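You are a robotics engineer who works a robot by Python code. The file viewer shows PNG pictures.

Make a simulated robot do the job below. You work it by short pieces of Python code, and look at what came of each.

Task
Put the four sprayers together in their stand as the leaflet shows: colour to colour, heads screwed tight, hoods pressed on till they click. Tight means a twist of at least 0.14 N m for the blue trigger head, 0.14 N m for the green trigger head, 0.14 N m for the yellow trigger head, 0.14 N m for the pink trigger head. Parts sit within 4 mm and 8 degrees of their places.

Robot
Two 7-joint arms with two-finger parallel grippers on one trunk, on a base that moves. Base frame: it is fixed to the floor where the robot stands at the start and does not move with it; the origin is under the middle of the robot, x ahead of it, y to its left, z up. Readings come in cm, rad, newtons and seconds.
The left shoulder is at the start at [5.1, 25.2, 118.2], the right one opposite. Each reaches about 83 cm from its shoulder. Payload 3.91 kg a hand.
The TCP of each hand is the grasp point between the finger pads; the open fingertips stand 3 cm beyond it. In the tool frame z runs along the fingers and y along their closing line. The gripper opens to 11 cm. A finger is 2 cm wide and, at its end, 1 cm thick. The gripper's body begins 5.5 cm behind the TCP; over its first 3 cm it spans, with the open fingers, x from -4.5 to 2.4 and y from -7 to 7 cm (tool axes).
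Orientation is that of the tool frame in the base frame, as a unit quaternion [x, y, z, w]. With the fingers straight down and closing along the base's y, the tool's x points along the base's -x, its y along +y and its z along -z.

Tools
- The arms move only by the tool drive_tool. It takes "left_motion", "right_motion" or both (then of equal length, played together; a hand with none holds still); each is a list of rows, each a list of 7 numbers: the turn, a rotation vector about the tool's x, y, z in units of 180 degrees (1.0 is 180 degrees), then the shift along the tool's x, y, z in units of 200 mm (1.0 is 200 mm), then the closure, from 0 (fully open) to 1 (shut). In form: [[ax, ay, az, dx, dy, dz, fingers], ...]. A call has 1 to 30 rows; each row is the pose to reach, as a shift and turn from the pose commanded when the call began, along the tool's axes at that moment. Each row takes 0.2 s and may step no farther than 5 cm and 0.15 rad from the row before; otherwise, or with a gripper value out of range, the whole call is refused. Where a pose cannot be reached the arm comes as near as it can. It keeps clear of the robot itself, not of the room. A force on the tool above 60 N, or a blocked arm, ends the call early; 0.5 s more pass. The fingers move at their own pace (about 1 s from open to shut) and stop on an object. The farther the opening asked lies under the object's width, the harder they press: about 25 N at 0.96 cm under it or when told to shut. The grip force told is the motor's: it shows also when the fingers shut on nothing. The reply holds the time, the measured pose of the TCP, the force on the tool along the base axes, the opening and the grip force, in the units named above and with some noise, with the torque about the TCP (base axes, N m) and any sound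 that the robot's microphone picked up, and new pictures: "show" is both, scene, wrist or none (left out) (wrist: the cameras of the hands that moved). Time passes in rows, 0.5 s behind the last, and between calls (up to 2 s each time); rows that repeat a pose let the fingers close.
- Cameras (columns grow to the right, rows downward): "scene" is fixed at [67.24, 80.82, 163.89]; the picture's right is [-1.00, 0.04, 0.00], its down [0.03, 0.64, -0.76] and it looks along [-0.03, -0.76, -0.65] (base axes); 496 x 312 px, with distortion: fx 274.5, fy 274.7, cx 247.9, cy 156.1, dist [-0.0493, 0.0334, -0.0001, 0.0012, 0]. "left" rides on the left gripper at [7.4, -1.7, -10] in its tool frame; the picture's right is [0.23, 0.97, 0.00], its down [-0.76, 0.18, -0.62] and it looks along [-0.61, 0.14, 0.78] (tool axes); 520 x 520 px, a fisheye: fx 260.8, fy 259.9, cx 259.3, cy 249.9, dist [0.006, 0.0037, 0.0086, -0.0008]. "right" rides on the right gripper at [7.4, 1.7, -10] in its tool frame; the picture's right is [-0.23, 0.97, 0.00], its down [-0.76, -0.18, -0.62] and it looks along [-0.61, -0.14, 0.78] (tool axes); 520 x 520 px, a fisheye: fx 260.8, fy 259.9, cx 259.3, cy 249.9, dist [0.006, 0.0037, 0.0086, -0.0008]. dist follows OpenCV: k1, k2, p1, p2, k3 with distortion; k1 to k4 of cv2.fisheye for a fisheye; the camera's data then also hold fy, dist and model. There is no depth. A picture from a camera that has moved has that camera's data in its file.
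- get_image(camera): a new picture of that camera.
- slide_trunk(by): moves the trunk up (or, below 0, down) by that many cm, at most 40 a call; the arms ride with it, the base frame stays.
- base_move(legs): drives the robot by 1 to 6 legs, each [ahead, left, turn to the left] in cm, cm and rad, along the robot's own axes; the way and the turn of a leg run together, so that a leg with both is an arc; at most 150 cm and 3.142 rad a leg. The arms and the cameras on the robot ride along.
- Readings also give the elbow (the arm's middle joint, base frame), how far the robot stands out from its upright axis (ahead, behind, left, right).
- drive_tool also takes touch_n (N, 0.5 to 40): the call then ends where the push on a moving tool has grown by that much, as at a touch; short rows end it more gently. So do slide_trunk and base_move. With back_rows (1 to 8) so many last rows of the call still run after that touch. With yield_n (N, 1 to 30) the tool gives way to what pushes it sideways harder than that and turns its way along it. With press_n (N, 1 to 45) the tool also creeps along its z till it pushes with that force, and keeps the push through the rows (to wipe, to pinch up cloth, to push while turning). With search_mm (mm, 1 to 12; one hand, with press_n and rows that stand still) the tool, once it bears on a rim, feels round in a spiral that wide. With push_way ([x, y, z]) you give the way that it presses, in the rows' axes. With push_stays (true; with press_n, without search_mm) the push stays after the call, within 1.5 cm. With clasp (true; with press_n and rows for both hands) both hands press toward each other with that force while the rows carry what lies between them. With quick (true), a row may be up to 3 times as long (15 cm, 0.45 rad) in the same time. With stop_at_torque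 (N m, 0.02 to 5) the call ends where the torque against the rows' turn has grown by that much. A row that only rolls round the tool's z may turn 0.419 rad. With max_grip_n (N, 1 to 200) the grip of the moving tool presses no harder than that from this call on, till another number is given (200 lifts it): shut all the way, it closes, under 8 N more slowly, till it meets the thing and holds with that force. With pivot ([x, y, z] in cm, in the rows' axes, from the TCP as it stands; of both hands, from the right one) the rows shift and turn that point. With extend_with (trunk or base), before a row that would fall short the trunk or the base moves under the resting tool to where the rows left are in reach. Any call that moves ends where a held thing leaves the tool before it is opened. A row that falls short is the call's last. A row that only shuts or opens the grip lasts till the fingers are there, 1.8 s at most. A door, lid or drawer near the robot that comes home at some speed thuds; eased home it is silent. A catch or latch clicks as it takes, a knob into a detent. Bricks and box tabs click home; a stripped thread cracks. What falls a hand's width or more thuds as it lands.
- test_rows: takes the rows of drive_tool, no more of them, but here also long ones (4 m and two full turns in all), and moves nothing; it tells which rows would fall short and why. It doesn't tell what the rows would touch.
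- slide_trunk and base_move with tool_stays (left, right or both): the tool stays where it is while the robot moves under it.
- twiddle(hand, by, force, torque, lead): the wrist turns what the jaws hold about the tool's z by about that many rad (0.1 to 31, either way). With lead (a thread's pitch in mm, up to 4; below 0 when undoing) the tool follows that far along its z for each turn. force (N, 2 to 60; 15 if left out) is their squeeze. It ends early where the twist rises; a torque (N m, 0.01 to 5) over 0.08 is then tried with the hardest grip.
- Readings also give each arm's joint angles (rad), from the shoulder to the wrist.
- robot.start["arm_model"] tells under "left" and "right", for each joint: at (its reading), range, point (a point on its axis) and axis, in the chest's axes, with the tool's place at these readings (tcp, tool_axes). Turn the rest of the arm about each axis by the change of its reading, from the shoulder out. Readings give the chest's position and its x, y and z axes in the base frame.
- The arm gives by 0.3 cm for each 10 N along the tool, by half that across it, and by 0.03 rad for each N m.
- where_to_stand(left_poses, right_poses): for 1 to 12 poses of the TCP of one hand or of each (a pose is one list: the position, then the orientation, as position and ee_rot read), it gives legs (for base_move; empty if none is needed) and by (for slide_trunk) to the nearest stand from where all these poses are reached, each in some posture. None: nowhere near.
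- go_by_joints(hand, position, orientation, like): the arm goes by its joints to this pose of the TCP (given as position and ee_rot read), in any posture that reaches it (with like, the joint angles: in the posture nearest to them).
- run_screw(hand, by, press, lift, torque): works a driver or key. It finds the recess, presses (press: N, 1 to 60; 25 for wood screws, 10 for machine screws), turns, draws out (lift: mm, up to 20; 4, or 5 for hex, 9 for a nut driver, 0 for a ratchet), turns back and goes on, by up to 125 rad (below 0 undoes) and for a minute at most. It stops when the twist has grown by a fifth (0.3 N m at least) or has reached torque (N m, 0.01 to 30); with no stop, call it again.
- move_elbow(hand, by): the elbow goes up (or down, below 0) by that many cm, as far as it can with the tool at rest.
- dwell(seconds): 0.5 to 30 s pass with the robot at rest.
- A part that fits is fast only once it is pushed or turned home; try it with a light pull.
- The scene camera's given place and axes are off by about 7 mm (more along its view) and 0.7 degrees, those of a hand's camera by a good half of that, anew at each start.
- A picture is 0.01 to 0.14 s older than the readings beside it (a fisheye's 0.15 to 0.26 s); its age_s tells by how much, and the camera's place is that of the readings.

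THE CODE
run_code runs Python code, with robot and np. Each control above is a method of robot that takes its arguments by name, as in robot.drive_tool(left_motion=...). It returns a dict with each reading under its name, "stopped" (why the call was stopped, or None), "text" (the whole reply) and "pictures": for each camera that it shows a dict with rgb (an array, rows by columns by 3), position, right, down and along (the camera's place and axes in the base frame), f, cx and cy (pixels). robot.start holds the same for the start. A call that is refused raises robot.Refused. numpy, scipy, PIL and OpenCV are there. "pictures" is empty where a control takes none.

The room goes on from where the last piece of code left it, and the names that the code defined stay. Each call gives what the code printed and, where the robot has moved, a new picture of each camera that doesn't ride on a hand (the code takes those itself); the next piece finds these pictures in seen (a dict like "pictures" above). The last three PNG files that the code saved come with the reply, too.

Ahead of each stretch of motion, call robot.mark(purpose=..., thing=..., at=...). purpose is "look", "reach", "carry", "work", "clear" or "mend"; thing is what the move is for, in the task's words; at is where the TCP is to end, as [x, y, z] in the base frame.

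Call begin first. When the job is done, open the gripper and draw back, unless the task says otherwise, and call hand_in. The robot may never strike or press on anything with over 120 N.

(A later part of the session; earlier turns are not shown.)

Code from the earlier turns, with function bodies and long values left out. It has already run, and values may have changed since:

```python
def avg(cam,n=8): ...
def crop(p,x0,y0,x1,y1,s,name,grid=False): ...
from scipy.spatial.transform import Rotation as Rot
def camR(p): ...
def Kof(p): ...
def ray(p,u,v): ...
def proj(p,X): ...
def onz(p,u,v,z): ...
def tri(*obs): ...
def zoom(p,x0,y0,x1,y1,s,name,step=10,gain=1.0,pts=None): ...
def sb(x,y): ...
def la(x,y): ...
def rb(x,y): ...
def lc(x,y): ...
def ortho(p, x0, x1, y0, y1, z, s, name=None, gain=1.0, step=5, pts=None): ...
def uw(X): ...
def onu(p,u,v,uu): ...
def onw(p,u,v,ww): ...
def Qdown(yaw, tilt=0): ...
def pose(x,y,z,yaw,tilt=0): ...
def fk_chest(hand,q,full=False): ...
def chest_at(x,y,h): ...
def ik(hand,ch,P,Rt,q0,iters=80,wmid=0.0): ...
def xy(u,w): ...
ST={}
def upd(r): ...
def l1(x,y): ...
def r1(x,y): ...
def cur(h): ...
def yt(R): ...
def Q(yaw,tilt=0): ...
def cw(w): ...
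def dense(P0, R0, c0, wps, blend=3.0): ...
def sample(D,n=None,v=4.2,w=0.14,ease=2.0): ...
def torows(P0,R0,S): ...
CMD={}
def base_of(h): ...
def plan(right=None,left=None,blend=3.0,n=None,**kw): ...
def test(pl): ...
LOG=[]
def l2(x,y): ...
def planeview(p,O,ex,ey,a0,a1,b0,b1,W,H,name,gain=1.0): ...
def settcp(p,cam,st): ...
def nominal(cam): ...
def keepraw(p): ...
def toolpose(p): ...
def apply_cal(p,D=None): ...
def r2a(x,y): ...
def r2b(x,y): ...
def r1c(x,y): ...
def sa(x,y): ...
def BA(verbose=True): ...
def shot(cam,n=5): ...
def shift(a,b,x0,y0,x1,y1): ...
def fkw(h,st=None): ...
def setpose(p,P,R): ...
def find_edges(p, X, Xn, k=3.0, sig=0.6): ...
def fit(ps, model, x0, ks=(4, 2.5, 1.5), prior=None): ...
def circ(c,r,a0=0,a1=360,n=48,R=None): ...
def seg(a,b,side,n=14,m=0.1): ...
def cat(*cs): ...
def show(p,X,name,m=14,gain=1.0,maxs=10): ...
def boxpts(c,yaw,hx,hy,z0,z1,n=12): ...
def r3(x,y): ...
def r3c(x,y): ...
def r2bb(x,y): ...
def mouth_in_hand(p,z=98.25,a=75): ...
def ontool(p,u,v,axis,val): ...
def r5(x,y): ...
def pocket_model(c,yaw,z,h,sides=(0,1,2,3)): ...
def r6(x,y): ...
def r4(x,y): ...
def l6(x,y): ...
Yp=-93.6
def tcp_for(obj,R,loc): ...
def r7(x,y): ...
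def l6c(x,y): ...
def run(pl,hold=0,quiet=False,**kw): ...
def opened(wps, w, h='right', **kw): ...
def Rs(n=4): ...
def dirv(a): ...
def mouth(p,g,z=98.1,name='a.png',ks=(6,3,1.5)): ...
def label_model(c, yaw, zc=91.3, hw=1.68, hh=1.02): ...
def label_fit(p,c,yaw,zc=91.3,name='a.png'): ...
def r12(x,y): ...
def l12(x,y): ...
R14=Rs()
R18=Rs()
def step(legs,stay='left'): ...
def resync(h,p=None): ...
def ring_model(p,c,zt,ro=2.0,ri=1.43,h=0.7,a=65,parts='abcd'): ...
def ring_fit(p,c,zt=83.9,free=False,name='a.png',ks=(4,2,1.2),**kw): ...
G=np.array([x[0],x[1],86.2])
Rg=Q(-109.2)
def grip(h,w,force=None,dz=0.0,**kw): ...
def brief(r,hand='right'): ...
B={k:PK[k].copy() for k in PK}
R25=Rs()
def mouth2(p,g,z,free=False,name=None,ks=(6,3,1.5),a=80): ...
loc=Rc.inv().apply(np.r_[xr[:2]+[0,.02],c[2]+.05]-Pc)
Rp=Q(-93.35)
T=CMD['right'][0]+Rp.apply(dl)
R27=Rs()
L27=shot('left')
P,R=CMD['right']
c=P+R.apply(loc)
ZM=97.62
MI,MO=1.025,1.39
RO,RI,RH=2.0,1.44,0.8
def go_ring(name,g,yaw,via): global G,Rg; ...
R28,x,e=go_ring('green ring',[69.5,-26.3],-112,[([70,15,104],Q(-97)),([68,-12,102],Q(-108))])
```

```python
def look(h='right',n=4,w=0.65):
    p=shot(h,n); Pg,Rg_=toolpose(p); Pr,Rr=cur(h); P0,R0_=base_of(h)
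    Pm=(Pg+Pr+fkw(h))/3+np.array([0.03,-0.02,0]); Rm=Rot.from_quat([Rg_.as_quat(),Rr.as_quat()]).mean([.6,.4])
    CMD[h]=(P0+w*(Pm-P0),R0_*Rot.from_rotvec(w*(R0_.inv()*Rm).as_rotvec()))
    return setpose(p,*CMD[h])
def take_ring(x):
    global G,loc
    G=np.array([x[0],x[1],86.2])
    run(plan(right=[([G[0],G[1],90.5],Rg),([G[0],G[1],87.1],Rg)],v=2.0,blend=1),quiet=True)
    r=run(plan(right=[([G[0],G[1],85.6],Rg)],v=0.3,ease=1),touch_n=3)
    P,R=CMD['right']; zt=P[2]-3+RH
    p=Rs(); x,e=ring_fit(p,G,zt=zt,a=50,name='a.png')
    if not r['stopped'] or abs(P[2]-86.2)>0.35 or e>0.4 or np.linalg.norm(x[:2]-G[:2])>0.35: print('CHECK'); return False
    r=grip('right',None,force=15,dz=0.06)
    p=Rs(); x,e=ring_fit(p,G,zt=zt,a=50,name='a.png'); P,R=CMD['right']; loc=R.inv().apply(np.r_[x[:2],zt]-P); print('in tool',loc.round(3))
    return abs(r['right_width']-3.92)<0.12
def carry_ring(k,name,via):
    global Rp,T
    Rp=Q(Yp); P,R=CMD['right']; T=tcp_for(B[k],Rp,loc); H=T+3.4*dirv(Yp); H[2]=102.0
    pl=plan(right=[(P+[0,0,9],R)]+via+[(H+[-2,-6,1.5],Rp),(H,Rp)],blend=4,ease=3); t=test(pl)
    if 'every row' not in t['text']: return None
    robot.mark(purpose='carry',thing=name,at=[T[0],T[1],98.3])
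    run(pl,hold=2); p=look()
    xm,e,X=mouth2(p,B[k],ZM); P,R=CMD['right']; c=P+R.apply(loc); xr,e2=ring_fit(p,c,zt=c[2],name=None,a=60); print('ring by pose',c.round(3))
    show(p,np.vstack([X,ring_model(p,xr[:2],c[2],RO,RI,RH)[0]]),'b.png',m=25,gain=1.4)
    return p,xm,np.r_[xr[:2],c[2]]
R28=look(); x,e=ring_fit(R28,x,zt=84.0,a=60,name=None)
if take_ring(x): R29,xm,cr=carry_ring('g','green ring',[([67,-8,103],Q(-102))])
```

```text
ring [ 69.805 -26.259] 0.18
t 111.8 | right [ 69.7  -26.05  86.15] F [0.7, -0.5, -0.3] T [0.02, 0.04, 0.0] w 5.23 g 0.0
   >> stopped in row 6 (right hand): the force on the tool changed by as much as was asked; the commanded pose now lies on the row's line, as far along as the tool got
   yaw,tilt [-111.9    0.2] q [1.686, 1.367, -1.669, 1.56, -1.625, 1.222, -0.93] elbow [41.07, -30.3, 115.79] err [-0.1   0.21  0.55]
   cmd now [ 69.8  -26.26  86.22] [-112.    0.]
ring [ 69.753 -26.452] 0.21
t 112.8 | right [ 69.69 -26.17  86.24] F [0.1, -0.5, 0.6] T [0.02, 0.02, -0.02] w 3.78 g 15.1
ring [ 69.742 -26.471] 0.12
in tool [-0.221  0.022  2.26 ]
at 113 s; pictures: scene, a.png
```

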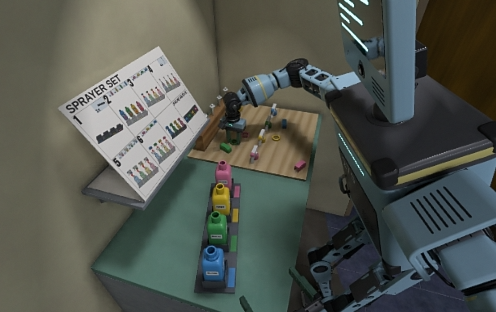

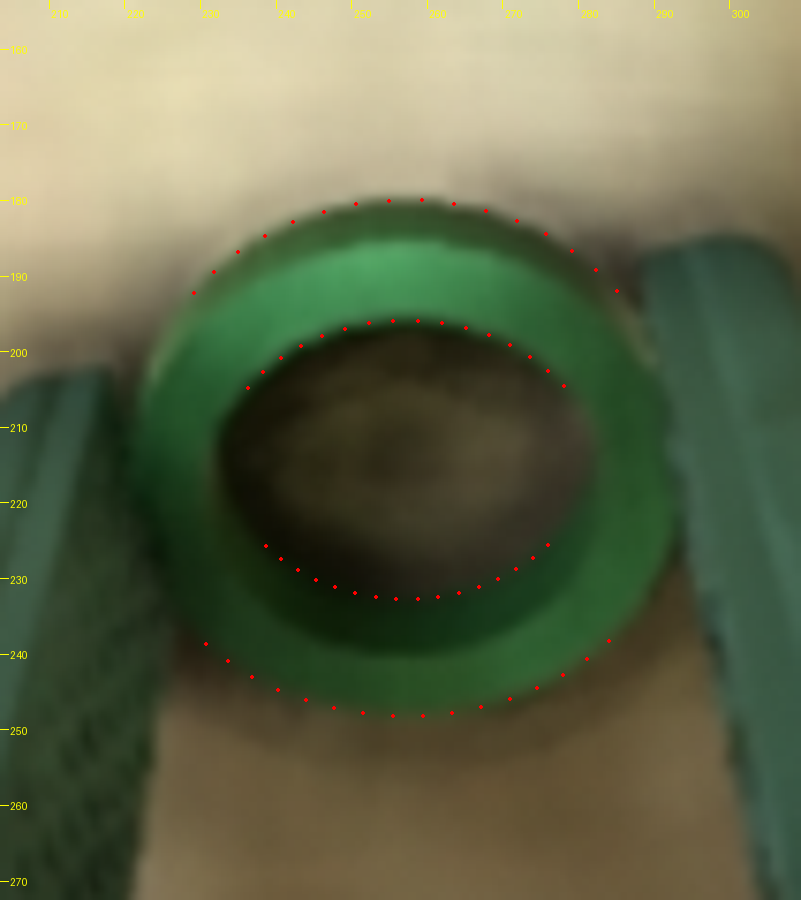

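```python
R29,xm,cr=carry_ring('g','green ring',[([67,-8,103],Q(-102))])
L29=shot('left'); zoom(L29,220,45,300,115,11,'a.png',gain=1.5)
```

```text
18 rows: every row is in reach
t 116.8 | right [ 74.75  24.73 101.87] F [0.0, 0.7, 0.2] T [0.03, -0.01, 0.0] w 3.77 g 14.5
   yaw,tilt [-93.4  -0.2] q [1.951, 0.288, -1.52, 1.522, -1.564, 1.621, -0.223] elbow [63.17, -3.94, 119.33] err [ 0.02  0.02 -0.13]
mouth [74.941 27.928] 0.09
ring [74.733 24.52 ] 0.26
ring by pose [74.725 24.509 99.643]
at 117 s; pictures: scene, b.png, a.png
```

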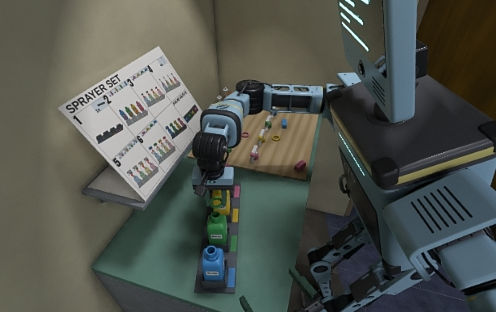

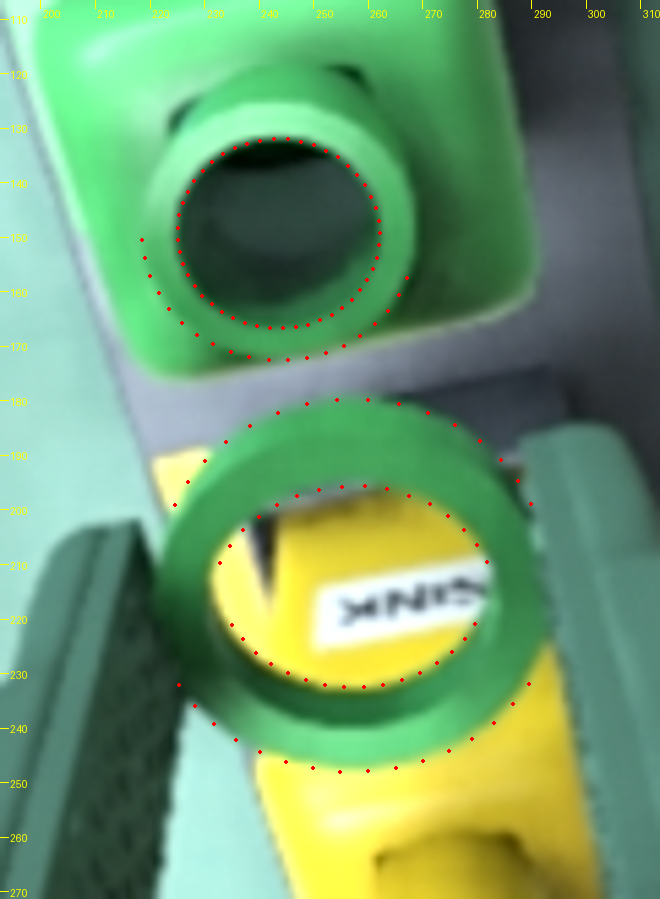

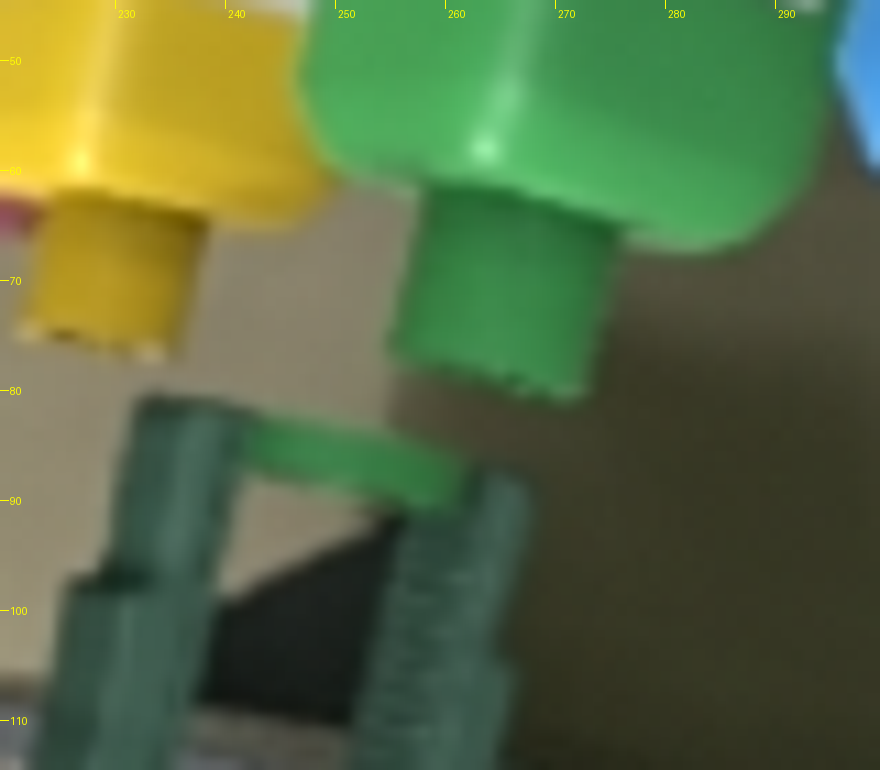

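```python
def put_ring(k,xm,cr):
    P,R=CMD['right']; lc_=R.inv().apply(cr-P); T=tcp_for([xm[0],xm[1],0],Rp,lc_)
    run(plan(right=[([T[0],T[1],101.8],Rp),([T[0],T[1],101.3],Rp)],v=1.5,blend=0.4),quiet=True)
    r=run(plan(right=[([T[0],T[1],97.6],Rp)],v=0.35,ease=1),touch_n=4)
    B[k]=np.r_[xm[:2],0]
    p=Rs(); zoom(p,190,140,320,270,6,'a.png',gain=1.5)
    return abs(CMD['right'][0][2]-98.3)<0.3,p
ok,R30=put_ring('g',xm,cr); print(ok)
```

```text
t 121.0 | right [74.99 28.06 98.18] F [0.4, 0.6, 0.8] T [0.01, -0.01, 0.03] w 3.77 g 14.7
   >> stopped in row 12 (right hand): the force on the tool changed by as much as was asked; the commanded pose now lies on the row's line, as far along as the tool got
   yaw,tilt [-93.4  -0.2] q [1.899, 0.185, -1.555, 1.422, -1.613, 1.571, -0.222] elbow [63.33, -0.77, 117.59] err [ 0.07 -0.08  0.58]
   cmd now [74.92 28.14 98.19] [-93.6   0. ]
True
at 121 s; pictures: scene, a.png
```

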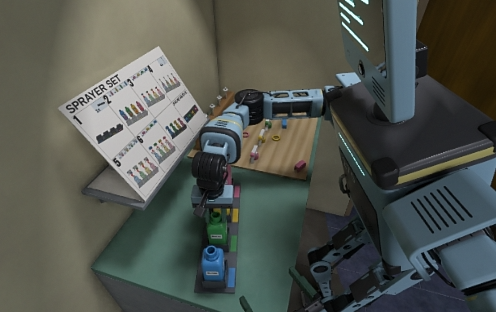

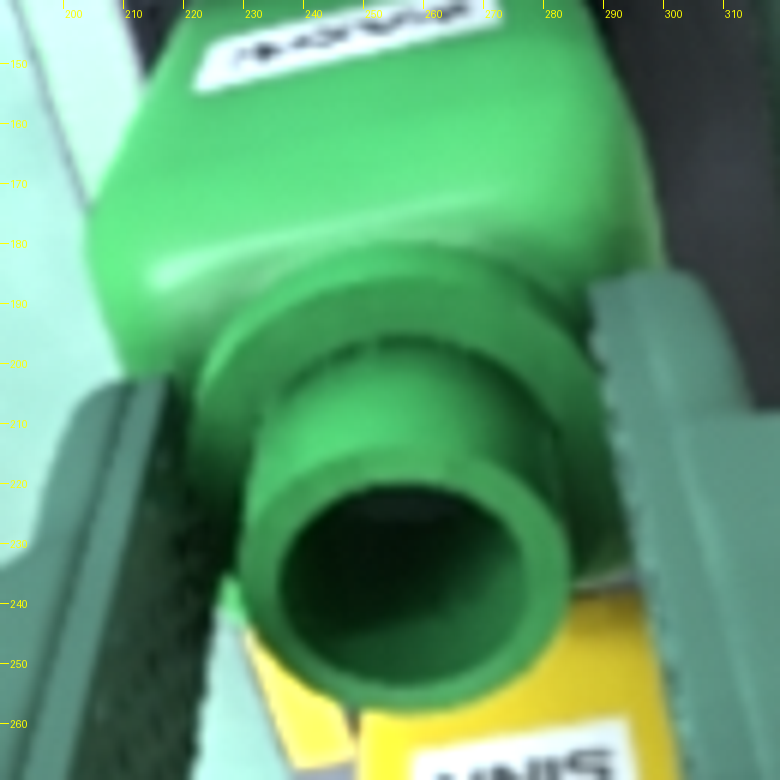

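```python
R31,x,e=go_ring('yellow ring',[49.1,-28.8],-109,[([68,5,104],Q(-98)),([54,-22,101],Q(-107))])
R31=look(); x,e=ring_fit(R31,x,zt=84.0,a=60,parts='bc'); x,e=ring_fit(R31,x,zt=84.0,a=60)
```

```text
22 rows: every row is in reach
t 126.2 | right [ 49.02 -28.85  93.38] F [-1.2, 0.5, 0.1] T [0.0, 0.02, -0.02] w 5.19 g 0.0
   yaw,tilt [-109.     0.3] q [1.831, 2.054, -1.709, 2.155, -1.663, 1.346, -1.08] elbow [18.93, -30.38, 119.7] err [-0.08 -0.05  0.18]
ring [ 49.213 -28.81 ] 0.56
ring [ 49.214 -28.701] 0.15
ring [ 49.229 -28.697] 0.18
at 126 s; pictures: scene, b.png, a.png
```

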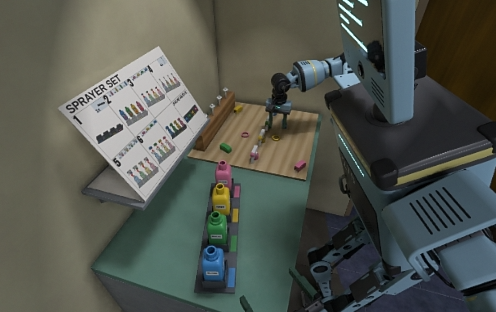

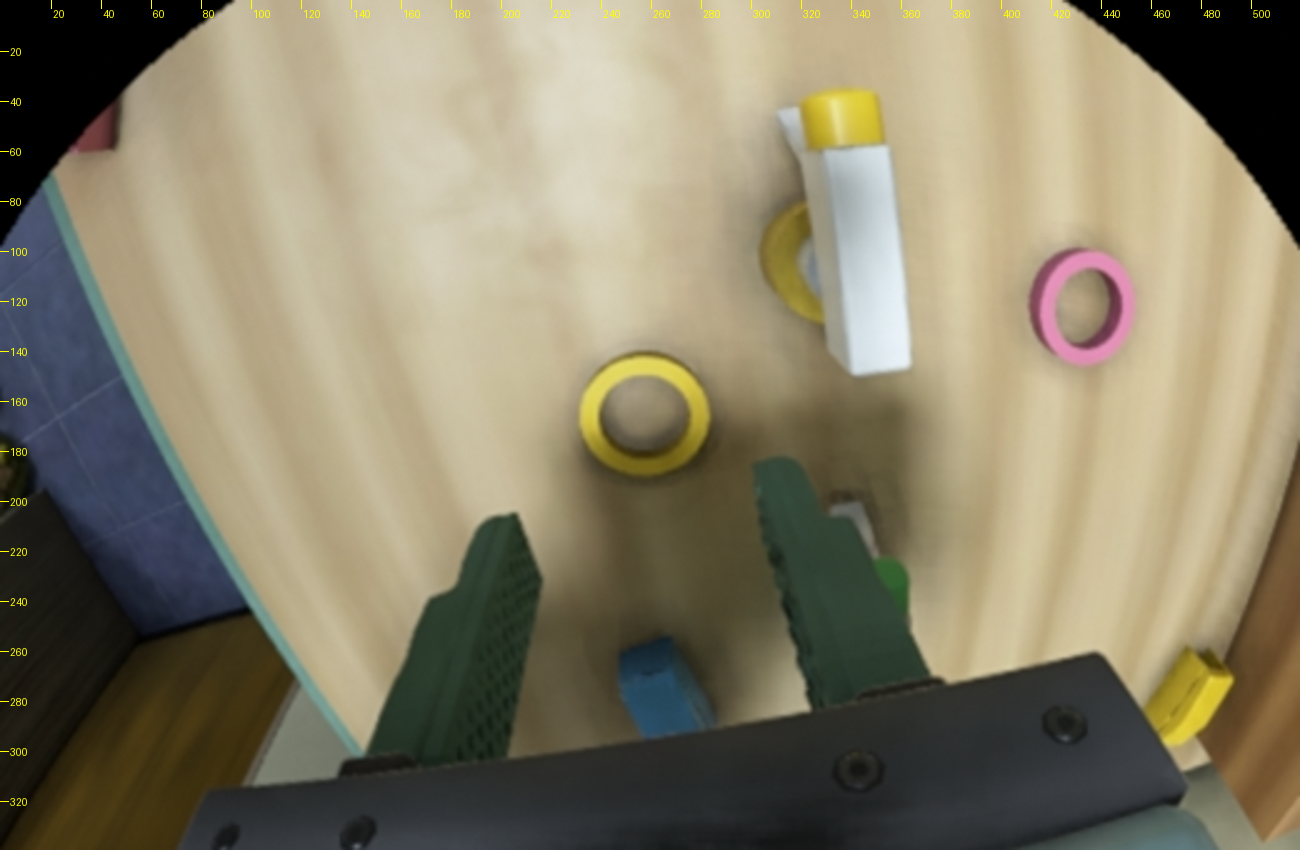

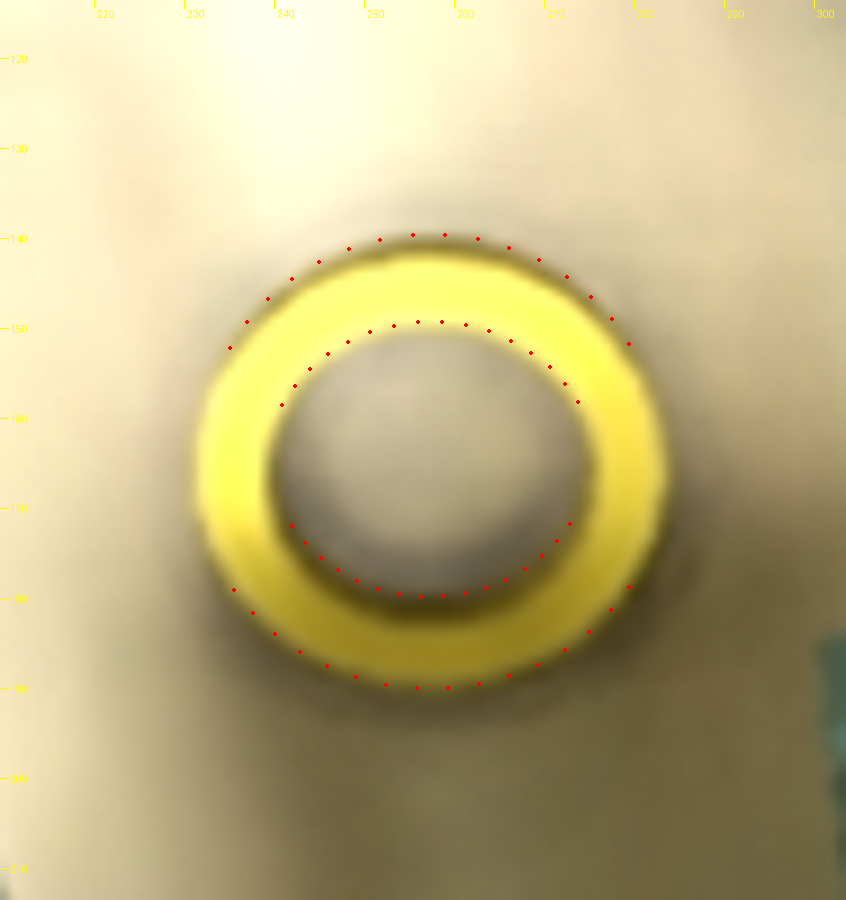

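```python
loc=None; take_ring(x)
if loc is not None and 3.65<ST['right_width']<4.05: R32,xm,cr=carry_ring('y','yellow ring',[([62,-12,103],Q(-101))])
```

```text
t 129.6 | right [ 49.17 -28.54  86.16] F [0.2, -1.2, 0.7] T [-0.01, 0.0, 0.04] w 5.2 g 0.4
   >> stopped in row 7 (right hand): the force on the tool changed by as much as was asked; the commanded pose now lies on the row's line, as far along as the tool got
   yaw,tilt [-109.1   -0.2] q [1.799, 1.958, -1.93, 2.079, -1.773, 1.119, -1.03] elbow [21.92, -31.64, 119.33] err [-0.06  0.16  0.56]
   cmd now [ 49.23 -28.7   86.17] [-109.    0.]
ring [ 49.14  -28.896] 0.21
t 130.6 | right [ 49.16 -28.54  86.16] F [0.4, -0.5, 0.0] T [-0.01, 0.01, 0.04] w 3.79 g 15.2
ring [ 49.144 -28.976] 0.15
in tool [-0.292  0.011  2.26 ]
17 rows: every row is in reach
t 134.5 | right [ 74.2   13.36 102.12] F [1.1, 0.5, -0.2] T [0.01, 0.01, 0.03] w 3.79 g 15.0
   yaw,tilt [-93.9  -0.3] q [1.944, 0.607, -1.506, 1.745, -1.553, 1.63, -0.312] elbow [60.22, -14.11, 119.24] err [0.18 0.16 0.12]
mouth [73.993 16.299] 0.18
ring [74.155 13.042] 0.28
ring by pose [74.133 13.027 99.81 ]
at 135 s; pictures: scene, a.png, b.png
```

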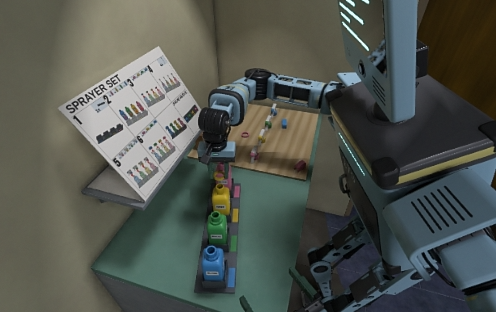

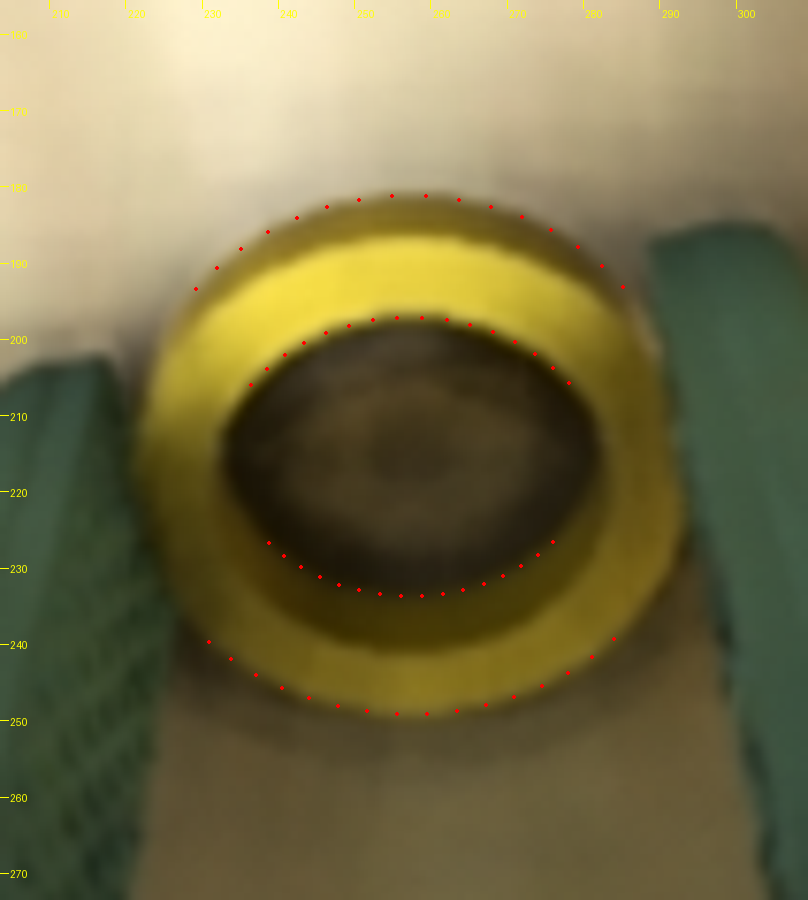

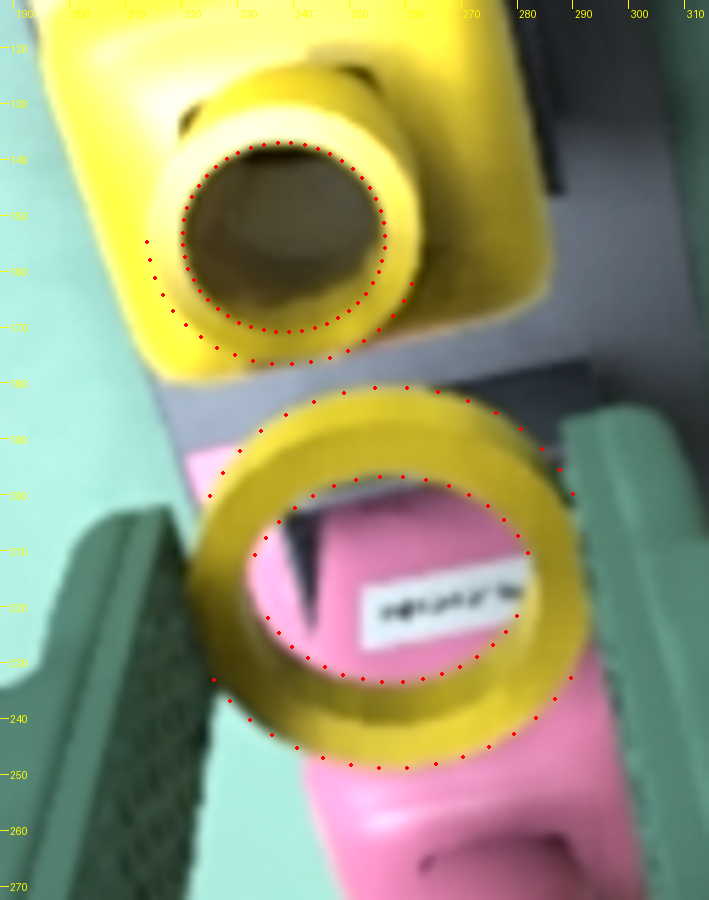

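```python
ok,R33=put_ring('y',xm,cr); print(ok)
if ok:
    zoom(R33,190,140,320,270,5,'c.png',gain=1.3)
    R34,x,e=go_ring('pink ring',[64.1,-32.1],-109,[([69,-5,104],Q(-98)),([65,-24,100],Q(-107))])
    R34=look(); x,e=ring_fit(R34,x,zt=84.0,a=60,parts='bc'); x,e=ring_fit(R34,x,zt=84.0,a=60)
    print(fkw('right')-CMD['right'][0])
```

```text
t 137.2 | right [ 73.75  16.54 100.69] F [-0.2, 0.2, -0.2] T [0.02, 0.03, -0.02] w 3.79 g 14.8
   >> stopped in row 4 (right hand): the force on the tool changed by as much as was asked; the commanded pose now lies on the row's line, as far along as the tool got
   yaw,tilt [-93.5   0.2] q [1.923, 0.525, -1.52, 1.717, -1.58, 1.62, -0.267] elbow [60.86, -11.63, 118.58] err [-0.23 -0.04  3.09]
   cmd now [ 73.98  16.58 100.75] [-93.6   0. ]
False
at 137 s; pictures: scene, a.png
```

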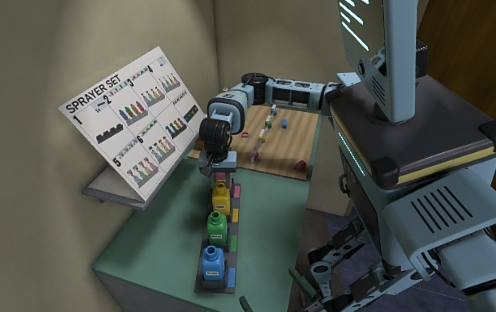

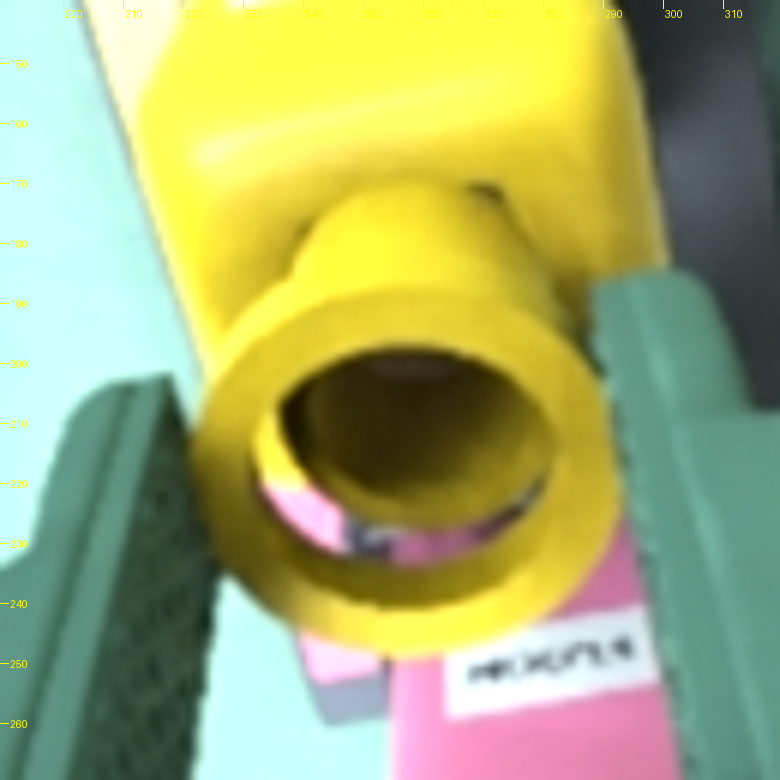

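```python
def fkR(h,st):
    P,T_=fk_chest(h,st[h+'_joint angles']); C=np.array(st['chest axes']).T; u_,s_,vt=np.linalg.svd(C@T_)
    return np.array(st['chest position'])+C@P,Rot.from_matrix(u_@vt)
for r in LOG[-14:]:
    P,R=fkR('right',r); print(r['time'],P.round(2),R.apply([0,0,100]).round(2)[:2],round(yt(R)[0],2),r['right_position'],Rot.from_quat(r['right_ee_rot']).apply([0,0,100]).round(2)[:2],r['chest position'],r['chest axes'][0])
P,R=CMD['right']; c=P+R.apply(loc); print(c)
m=lambda x,i:circ([x[0],x[1],c[2]-RH],MO,-93-85,-93+60,30)
x,e=fit(R33,m,c[:2]+[.15,.25],ks=(3,1.5)); print(x,e,x-c[:2])
xr,e2=ring_fit(R33,c,zt=c[2],name=None,a=60,parts='acd')
show(R33,np.vstack([m(x,0)[0],ring_model(R33,xr,c[2],RO,RI,RH)[0]]),'a.png',m=10)
```

```text
108.5 [ 69.32 -26.29  93.59] [-0.2  -0.42] -111.82 [69.43, -26.39, 93.51] [-0.05 -0.28] [27.04, 26.08, 119.34] [0.9288, 0.0484, -0.3675]
110.2 [ 69.88 -26.21  87.07] [-0.18 -0.41] -111.9 [69.82, -26.16, 86.98] [ 0.17 -0.61] [27.11, 25.97, 119.44] [0.9299, 0.0485, -0.3645]
111.8 [ 69.76 -26.22  86.26] [-0.16 -0.36] -111.95 [69.7, -26.05, 86.15] [ 0.06 -0.44] [27.1, 25.97, 119.44] [0.9299, 0.0485, -0.3645]
112.8 [ 69.79 -26.23  86.24] [-0.17  0.39] -111.89 [69.69, -26.17, 86.24] [-0.06  0.44] [27.11, 25.97, 119.44] [0.9299, 0.0485, -0.3645]
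116.8 [ 74.68  24.76 101.91] [0.01 0.36] -93.52 [74.75, 24.73, 101.87] [-0.27  0.29] [26.96, 26.03, 119.53] [0.9306, 0.0486, -0.3628]
118.2 [ 74.93  28.13 101.42] [-0.03  0.15] -93.42 [74.9, 28.18, 101.38] [-0.27  0.29] [26.97, 26.03, 119.53] [0.9306, 0.0486, -0.3629]
121.0 [74.91 28.23 98.32] [-0.07  0.14] -93.45 [74.99, 28.06, 98.18] [-0.27  0.29] [26.96, 26.04, 119.52] [0.9306, 0.0486, -0.3629]
126.2 [ 48.86 -28.89  93.33] [-0.5  -0.39] -108.94 [49.02, -28.85, 93.38] [-0.21 -0.4 ] [27.02, 25.94, 119.26] [0.9289, 0.0484, -0.3671]
127.7 [ 49.21 -28.52  87.1 ] [-0.21  0.33] -108.97 [49.19, -28.55, 87.2] [-0.12  0.16] [26.98, 26.05, 119.49] [0.9313, 0.0486, -0.3609]
129.6 [ 49.18 -28.51  86.17] [-0.02  0.16] -108.99 [49.17, -28.54, 86.16] [0.05 0.28] [26.97, 26.05, 119.49] [0.9313, 0.0486, -0.3609]
130.6 [ 49.12 -28.49  86.12] [-0.21  0.23] -108.99 [49.16, -28.54, 86.16] [0.05 0.28] [26.98, 26.04, 119.49] [0.9313, 0.0486, -0.3609]
134.5 [ 74.16  13.46 102.06] [-0.14  0.68] -93.9 [74.2, 13.36, 102.12] [0.02 0.57] [26.99, 26.04, 119.46] [0.931, 0.0486, -0.3617]
135.9 [ 74.07  16.42 101.14] [-0.03 -0.46] -93.56 [74.11, 16.5, 101.21] [-0.01 -0.28] [27.0, 26.04, 119.45] [0.931, 0.0486, -0.3618]
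137.2 [ 73.84  16.48 100.64] [-0.21 -0.54] -93.46 [73.75, 16.54, 100.69] [-0.01 -0.28] [27.0, 26.05, 119.45] [0.931, 0.0486, -0.3619]
[73.97080655 16.28368636 98.485     ]
[74.24273376 16.59893993] 0.1503689360686511 [0.27192721 0.31525357]
ring [73.958 16.278] 0.27
at 137 s; pictures: a.png
```

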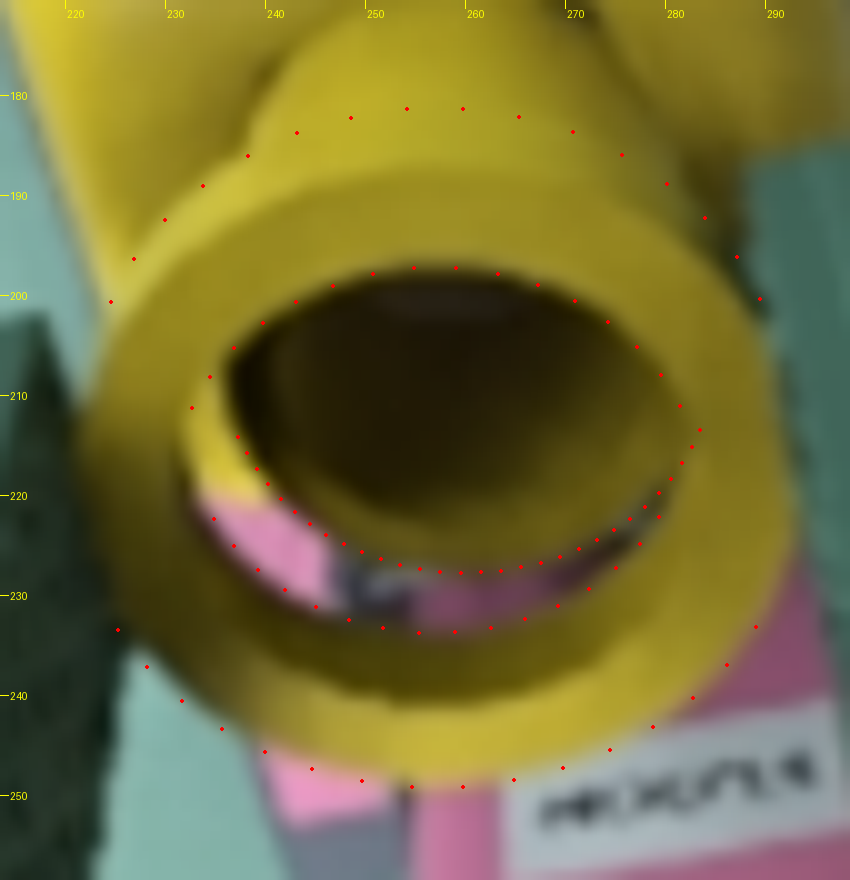

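```python
def sync(h='right'):
    CMD[h]=fkR(h,ST); return CMD[h]
def look(h='right',n=4):
    p=shot(h,n); p['st']={k:ST[k] for k in ST}; return setpose(p,*fkR(h,ST))
def held(lc): P,R=fkR('right',ST); return P+R.apply(lc)
def fine(wps_off,target,lc,**kw):
    # shift so that the held point lc comes over target; wps_off: list of (share of the correction, dz)
    e=np.r_[np.array(target)[:2]-held(lc)[:2],0]; P,R=base_of('right'); print('correction',e.round(2))
    pk={k:kw.pop(k) for k in('v','ease','blend') if k in kw}
    return run(plan(right=[(P+s*e+[0,0,dz],R) for s,dz in wps_off],**pk),**kw)
setpose(R33,*fkR('right',ST)); c=held(loc)
m=lambda x,i:circ([x[0],x[1],c[2]-RH],MO,-93-85,-93+60,30)
xm,e=fit(R33,m,c[:2]+[.27,.3],ks=(2,1.5)); print(xm,c)
robot.mark(purpose='mend',thing='yellow ring',at=[74.2,16.8,98.3])
r=fine([(0.2,0.3),(1,0.4),(1,0.15)],xm,loc,v=0.4,ease=1,blend=0.1,hold=1)
R35=look(); c=held(loc); print('now',c,xm-c[:2])
xm2,e=fit(R35,m,xm,ks=(2,1.5)); print(xm2,e)
show(R35,np.vstack([m(xm,0)[0],ring_model(R35,c,c[2],RO,RI,RH)[0]]),'a.png',m=10)
```

```text
[74.09578351 16.49094198] [73.82335186 16.17921853 98.38076342]
correction [0.27 0.31 0.  ]
t 138.3 | right [ 74.13  16.83 100.95] F [-0.2, -0.6, -1.0] T [0.0, 0.02, -0.03] w 3.79 g 14.3
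   yaw,tilt [-93.5   0.2] q [1.929, 0.511, -1.517, 1.696, -1.576, 1.623, -0.274] elbow [61.37, -11.24, 118.38] err [-0.12 -0.06  0.05]
now [74.20885027 16.54886231 98.74963863] [-0.11306676 -0.05792033]
[74.1364093  16.45400619] 0.1716648135709443
at 138 s; pictures: scene, a.png
```

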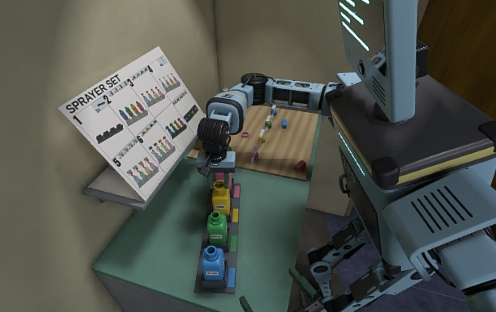

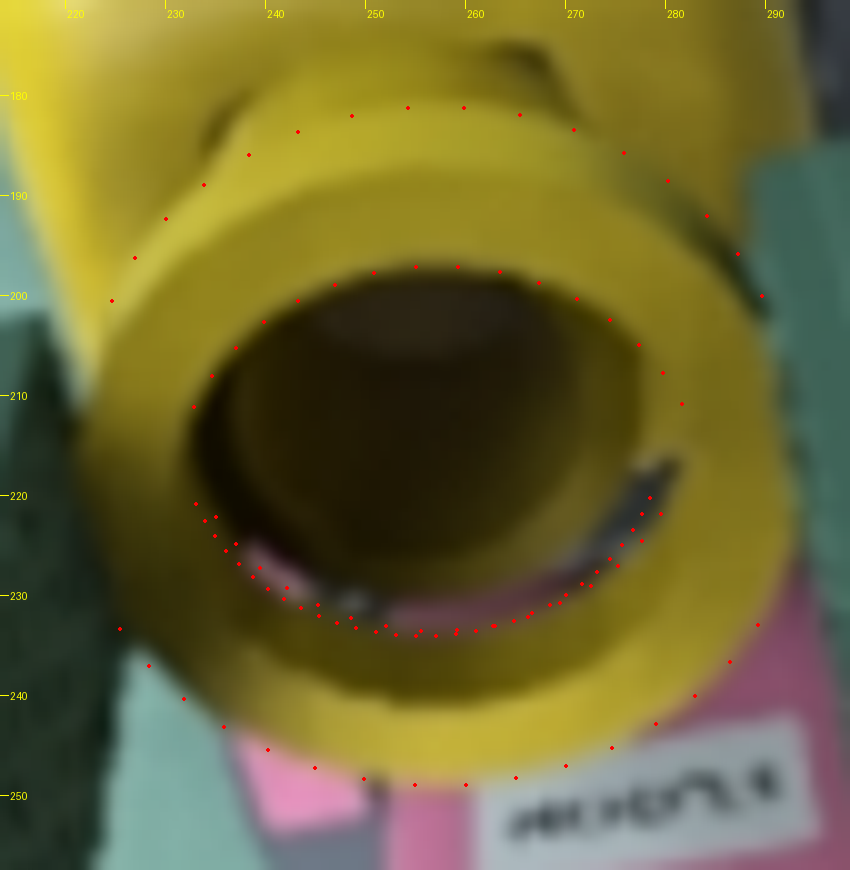

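```python
xm2,e=fit(R35,lambda x,i:circ([x[0],x[1],97.58],MO,-93-85,-93+70,30),xm,ks=(2,1.5)); print(xm2,e)
r=fine([(0.9,-0.1),(0.9,-3.3)],(xm+xm2)/2,loc,v=0.3,ease=1,blend=0.05,touch_n=4)
R36=look(); zoom(R36,190,140,320,270,5,'a.png',gain=1.2); print(held(loc))
```

```text
[74.05284541 16.52237169] 0.20863169241163523
correction [-0.13 -0.04  0.  ]
t 141.3 | right [74.11 16.67 98.41] F [0.5, -0.3, 0.7] T [0.0, 0.04, -0.02] w 3.79 g 14.9
   >> stopped in row 13 (right hand): the force on the tool changed by as much as was asked; the commanded pose now lies on the row's line, as far along as the tool got
   yaw,tilt [-93.5   0.2] q [1.883, 0.513, -1.539, 1.702, -1.62, 1.585, -0.272] elbow [61.07, -11.42, 117.31] err [-0.02 -0.18  0.81]
   cmd now [74.13 16.85 98.25] [-93.6   0. ]
[74.01393342 16.56356965 95.95601418]
at 141 s; pictures: scene, a.png
```

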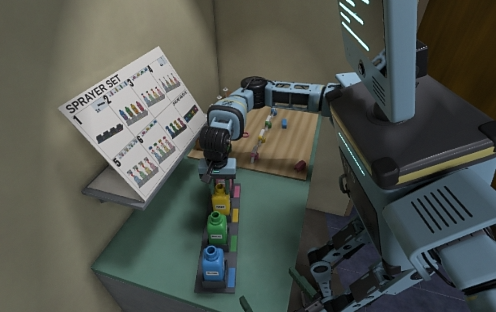

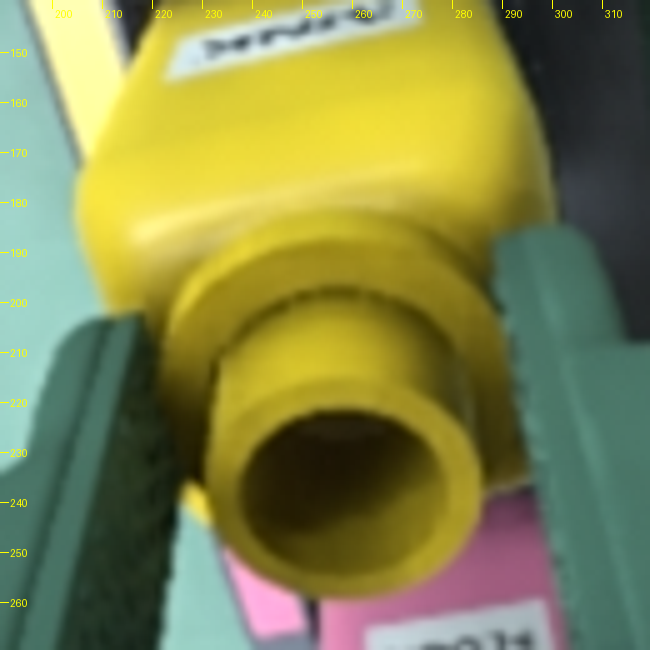

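```python
B['y']=np.r_[held(loc)[:2],0]
def drift(h='right',w=0.4):
    P0,R0_=base_of(h); P,R=fkR(h,ST); CMD[h]=(P0+w*(P-P0),R0_*Rot.from_rotvec(w*(R0_.inv()*R).as_rotvec()))
drift()
Rs=look
R37,x,e=go_ring('pink ring',[64.1,-32.1],-109,[([69,-5,104],Q(-98)),([65,-24,100],Q(-107))])
x,e=ring_fit(R37,x,zt=84.0,a=60,parts='bc'); x,e=ring_fit(R37,x,zt=84.0,a=60)
print(fkw('right')-CMD['right'][0])
```

```text
19 rows: every row is in reach
t 146.0 | right [ 64.08 -32.36  93.43] F [0.1, -0.1, 0.1] T [0.0, -0.01, 0.01] w 5.19 g 0.0
   yaw,tilt [-109.    0.] q [1.669, 1.597, -1.496, 1.642, -1.58, 1.375, -1.14] elbow [33.82, -32.63, 118.23] err [-0.02 -0.26  0.23]
ring [ 64.248 -32.162] 0.17
ring [ 64.229 -32.161] 0.08
ring [ 64.256 -32.163] 0.16
[ 0.15402818 -0.19228353  0.17144315]
at 146 s; pictures: scene, b.png, a.png
```

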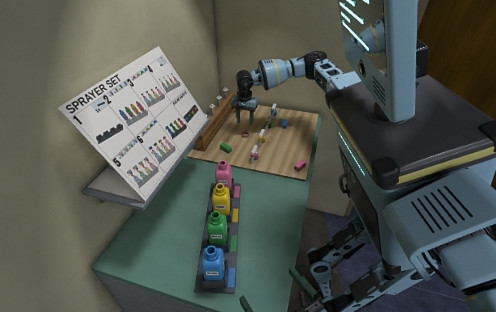

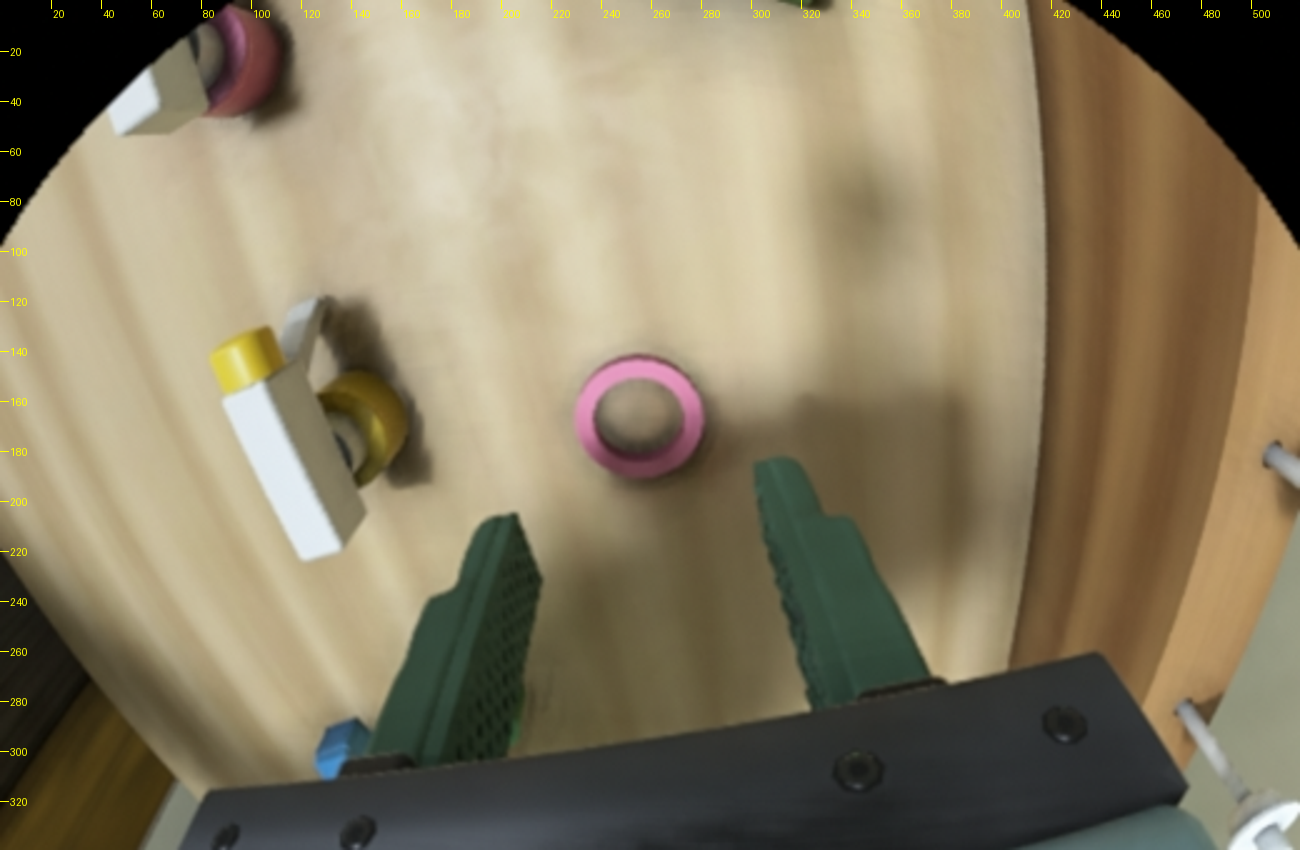

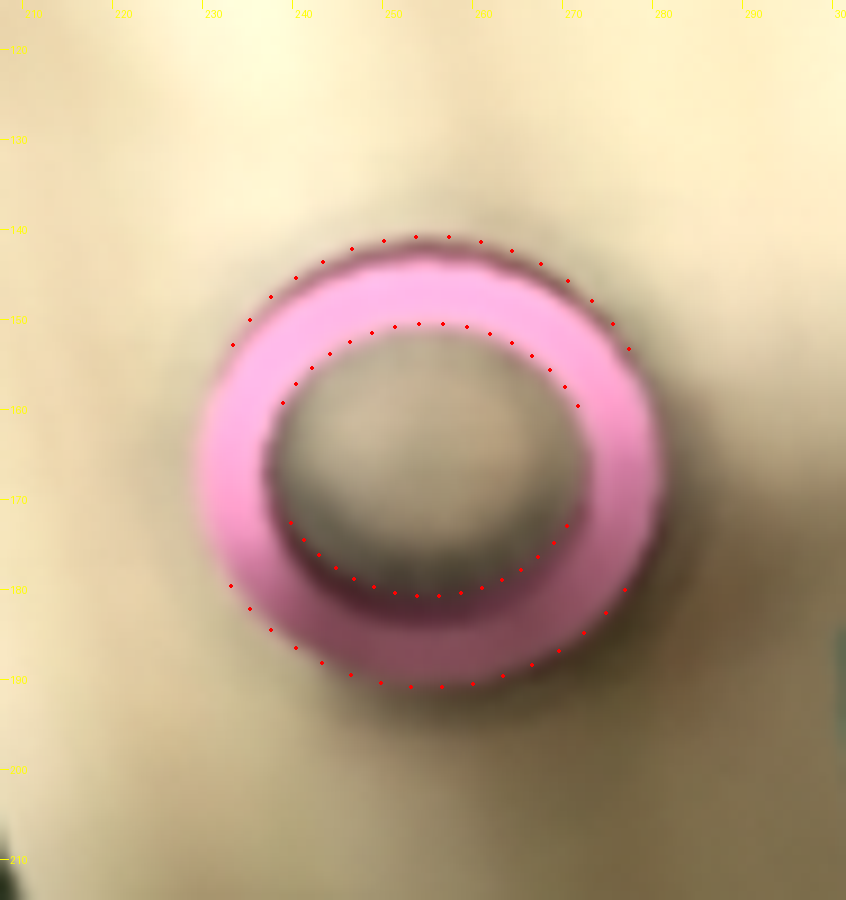

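```python
def take_ring(x):
    global G,loc
    drift(w=0.6); G=np.array([x[0],x[1],86.2])
    run(plan(right=[([G[0],G[1],90.5],Rg),([G[0],G[1],87.1],Rg)],v=2.0,blend=1),quiet=True)
    r=run(plan(right=[([G[0],G[1],85.6],Rg)],v=0.3,ease=1),touch_n=3)
    P,R=fkR('right',ST); zt=P[2]-3+RH
    p=look(); x,e=ring_fit(p,G,zt=zt,a=50,name='a.png')
    if not r['stopped'] or abs(P[2]-86.2)>0.4 or e>0.4 or np.linalg.norm(x[:2]-P[:2])>0.4: print('CHECK'); return False
    r=grip('right',None,force=15,dz=0.06)
    p=look(); x,e=ring_fit(p,G,zt=zt,a=50,name='a.png'); P,R=fkR('right',ST); loc=R.inv().apply(np.r_[x[:2],zt]-P); print('in tool',loc.round(3))
    return 3.65<r['right_width']<4.05
if take_ring(x):
    Rp=Q(-104); P,R=CMD['right']; T=tcp_for(B['p'],Rp,loc); H=T+3.4*dirv(-104); H[2]=102.2
    pl=plan(right=[(P+[0,0,9],R),([68,-12,102.5],Q(-106)),(H+[-1.5,-4,1],Rp),(H,Rp)],blend=3,ease=3); test(pl)
    robot.mark(purpose='carry',thing='pink ring',at=[T[0],T[1],98.3])
    run(pl,hold=2); R38=look()
    xm,e,X=mouth2(R38,B['p'],97.58); c=held(loc); xr,e2=ring_fit(R38,c,zt=c[2],name=None,a=60); print(c)
    show(R38,np.vstack([X,ring_model(R38,xr[:2],c[2],RO,RI,RH)[0]]),'b.png',m=25,gain=1.4)
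```

```text
t 149.3 | right [ 64.16 -32.22  86.11] F [0.5, -0.4, 0.8] T [0.04, 0.02, 0.01] w 5.19 g 0.0
   >> stopped in row 6 (right hand): the force on the tool changed by as much as was asked; the commanded pose now lies on the row's line, as far along as the tool got
   yaw,tilt [-109.1    0. ] q [1.539, 1.531, -1.566, 1.574, -1.59, 1.176, -1.138] elbow [35.86, -31.93, 117.11] err [-0.1  -0.06  0.51]
   cmd now [ 64.26 -32.16  86.17] [-109.    0.]
ring [ 64.151 -32.174] 0.2
t 150.3 | right [ 64.24 -32.15  86.3 ] F [0.8, -0.2, 0.1] T [0.0, -0.03, 0.03] w 3.92 g 14.1
ring [ 64.215 -32.178] 0.2
in tool [-0.086  0.015  2.213]
14 rows: every row is in reach
t 153.6 | right [ 72.68   1.5  102.17] F [0.0, 0.0, -0.3] T [-0.02, -0.02, 0.05] w 3.92 g 14.0
   yaw,tilt [-1.04e+02 -1.00e-01] q [1.812, 0.92, -1.335, 1.88, -1.6, 1.719, -0.326] elbow [53.8, -22.9, 116.82] err [ 0.   -0.01 -0.03]
mouth [73.509  4.696] 0.17
ring [72.674  1.37 ] 0.27
[ 72.66948299   1.34045883 100.09908963]
at 154 s; pictures: scene, a.png, b.png
```

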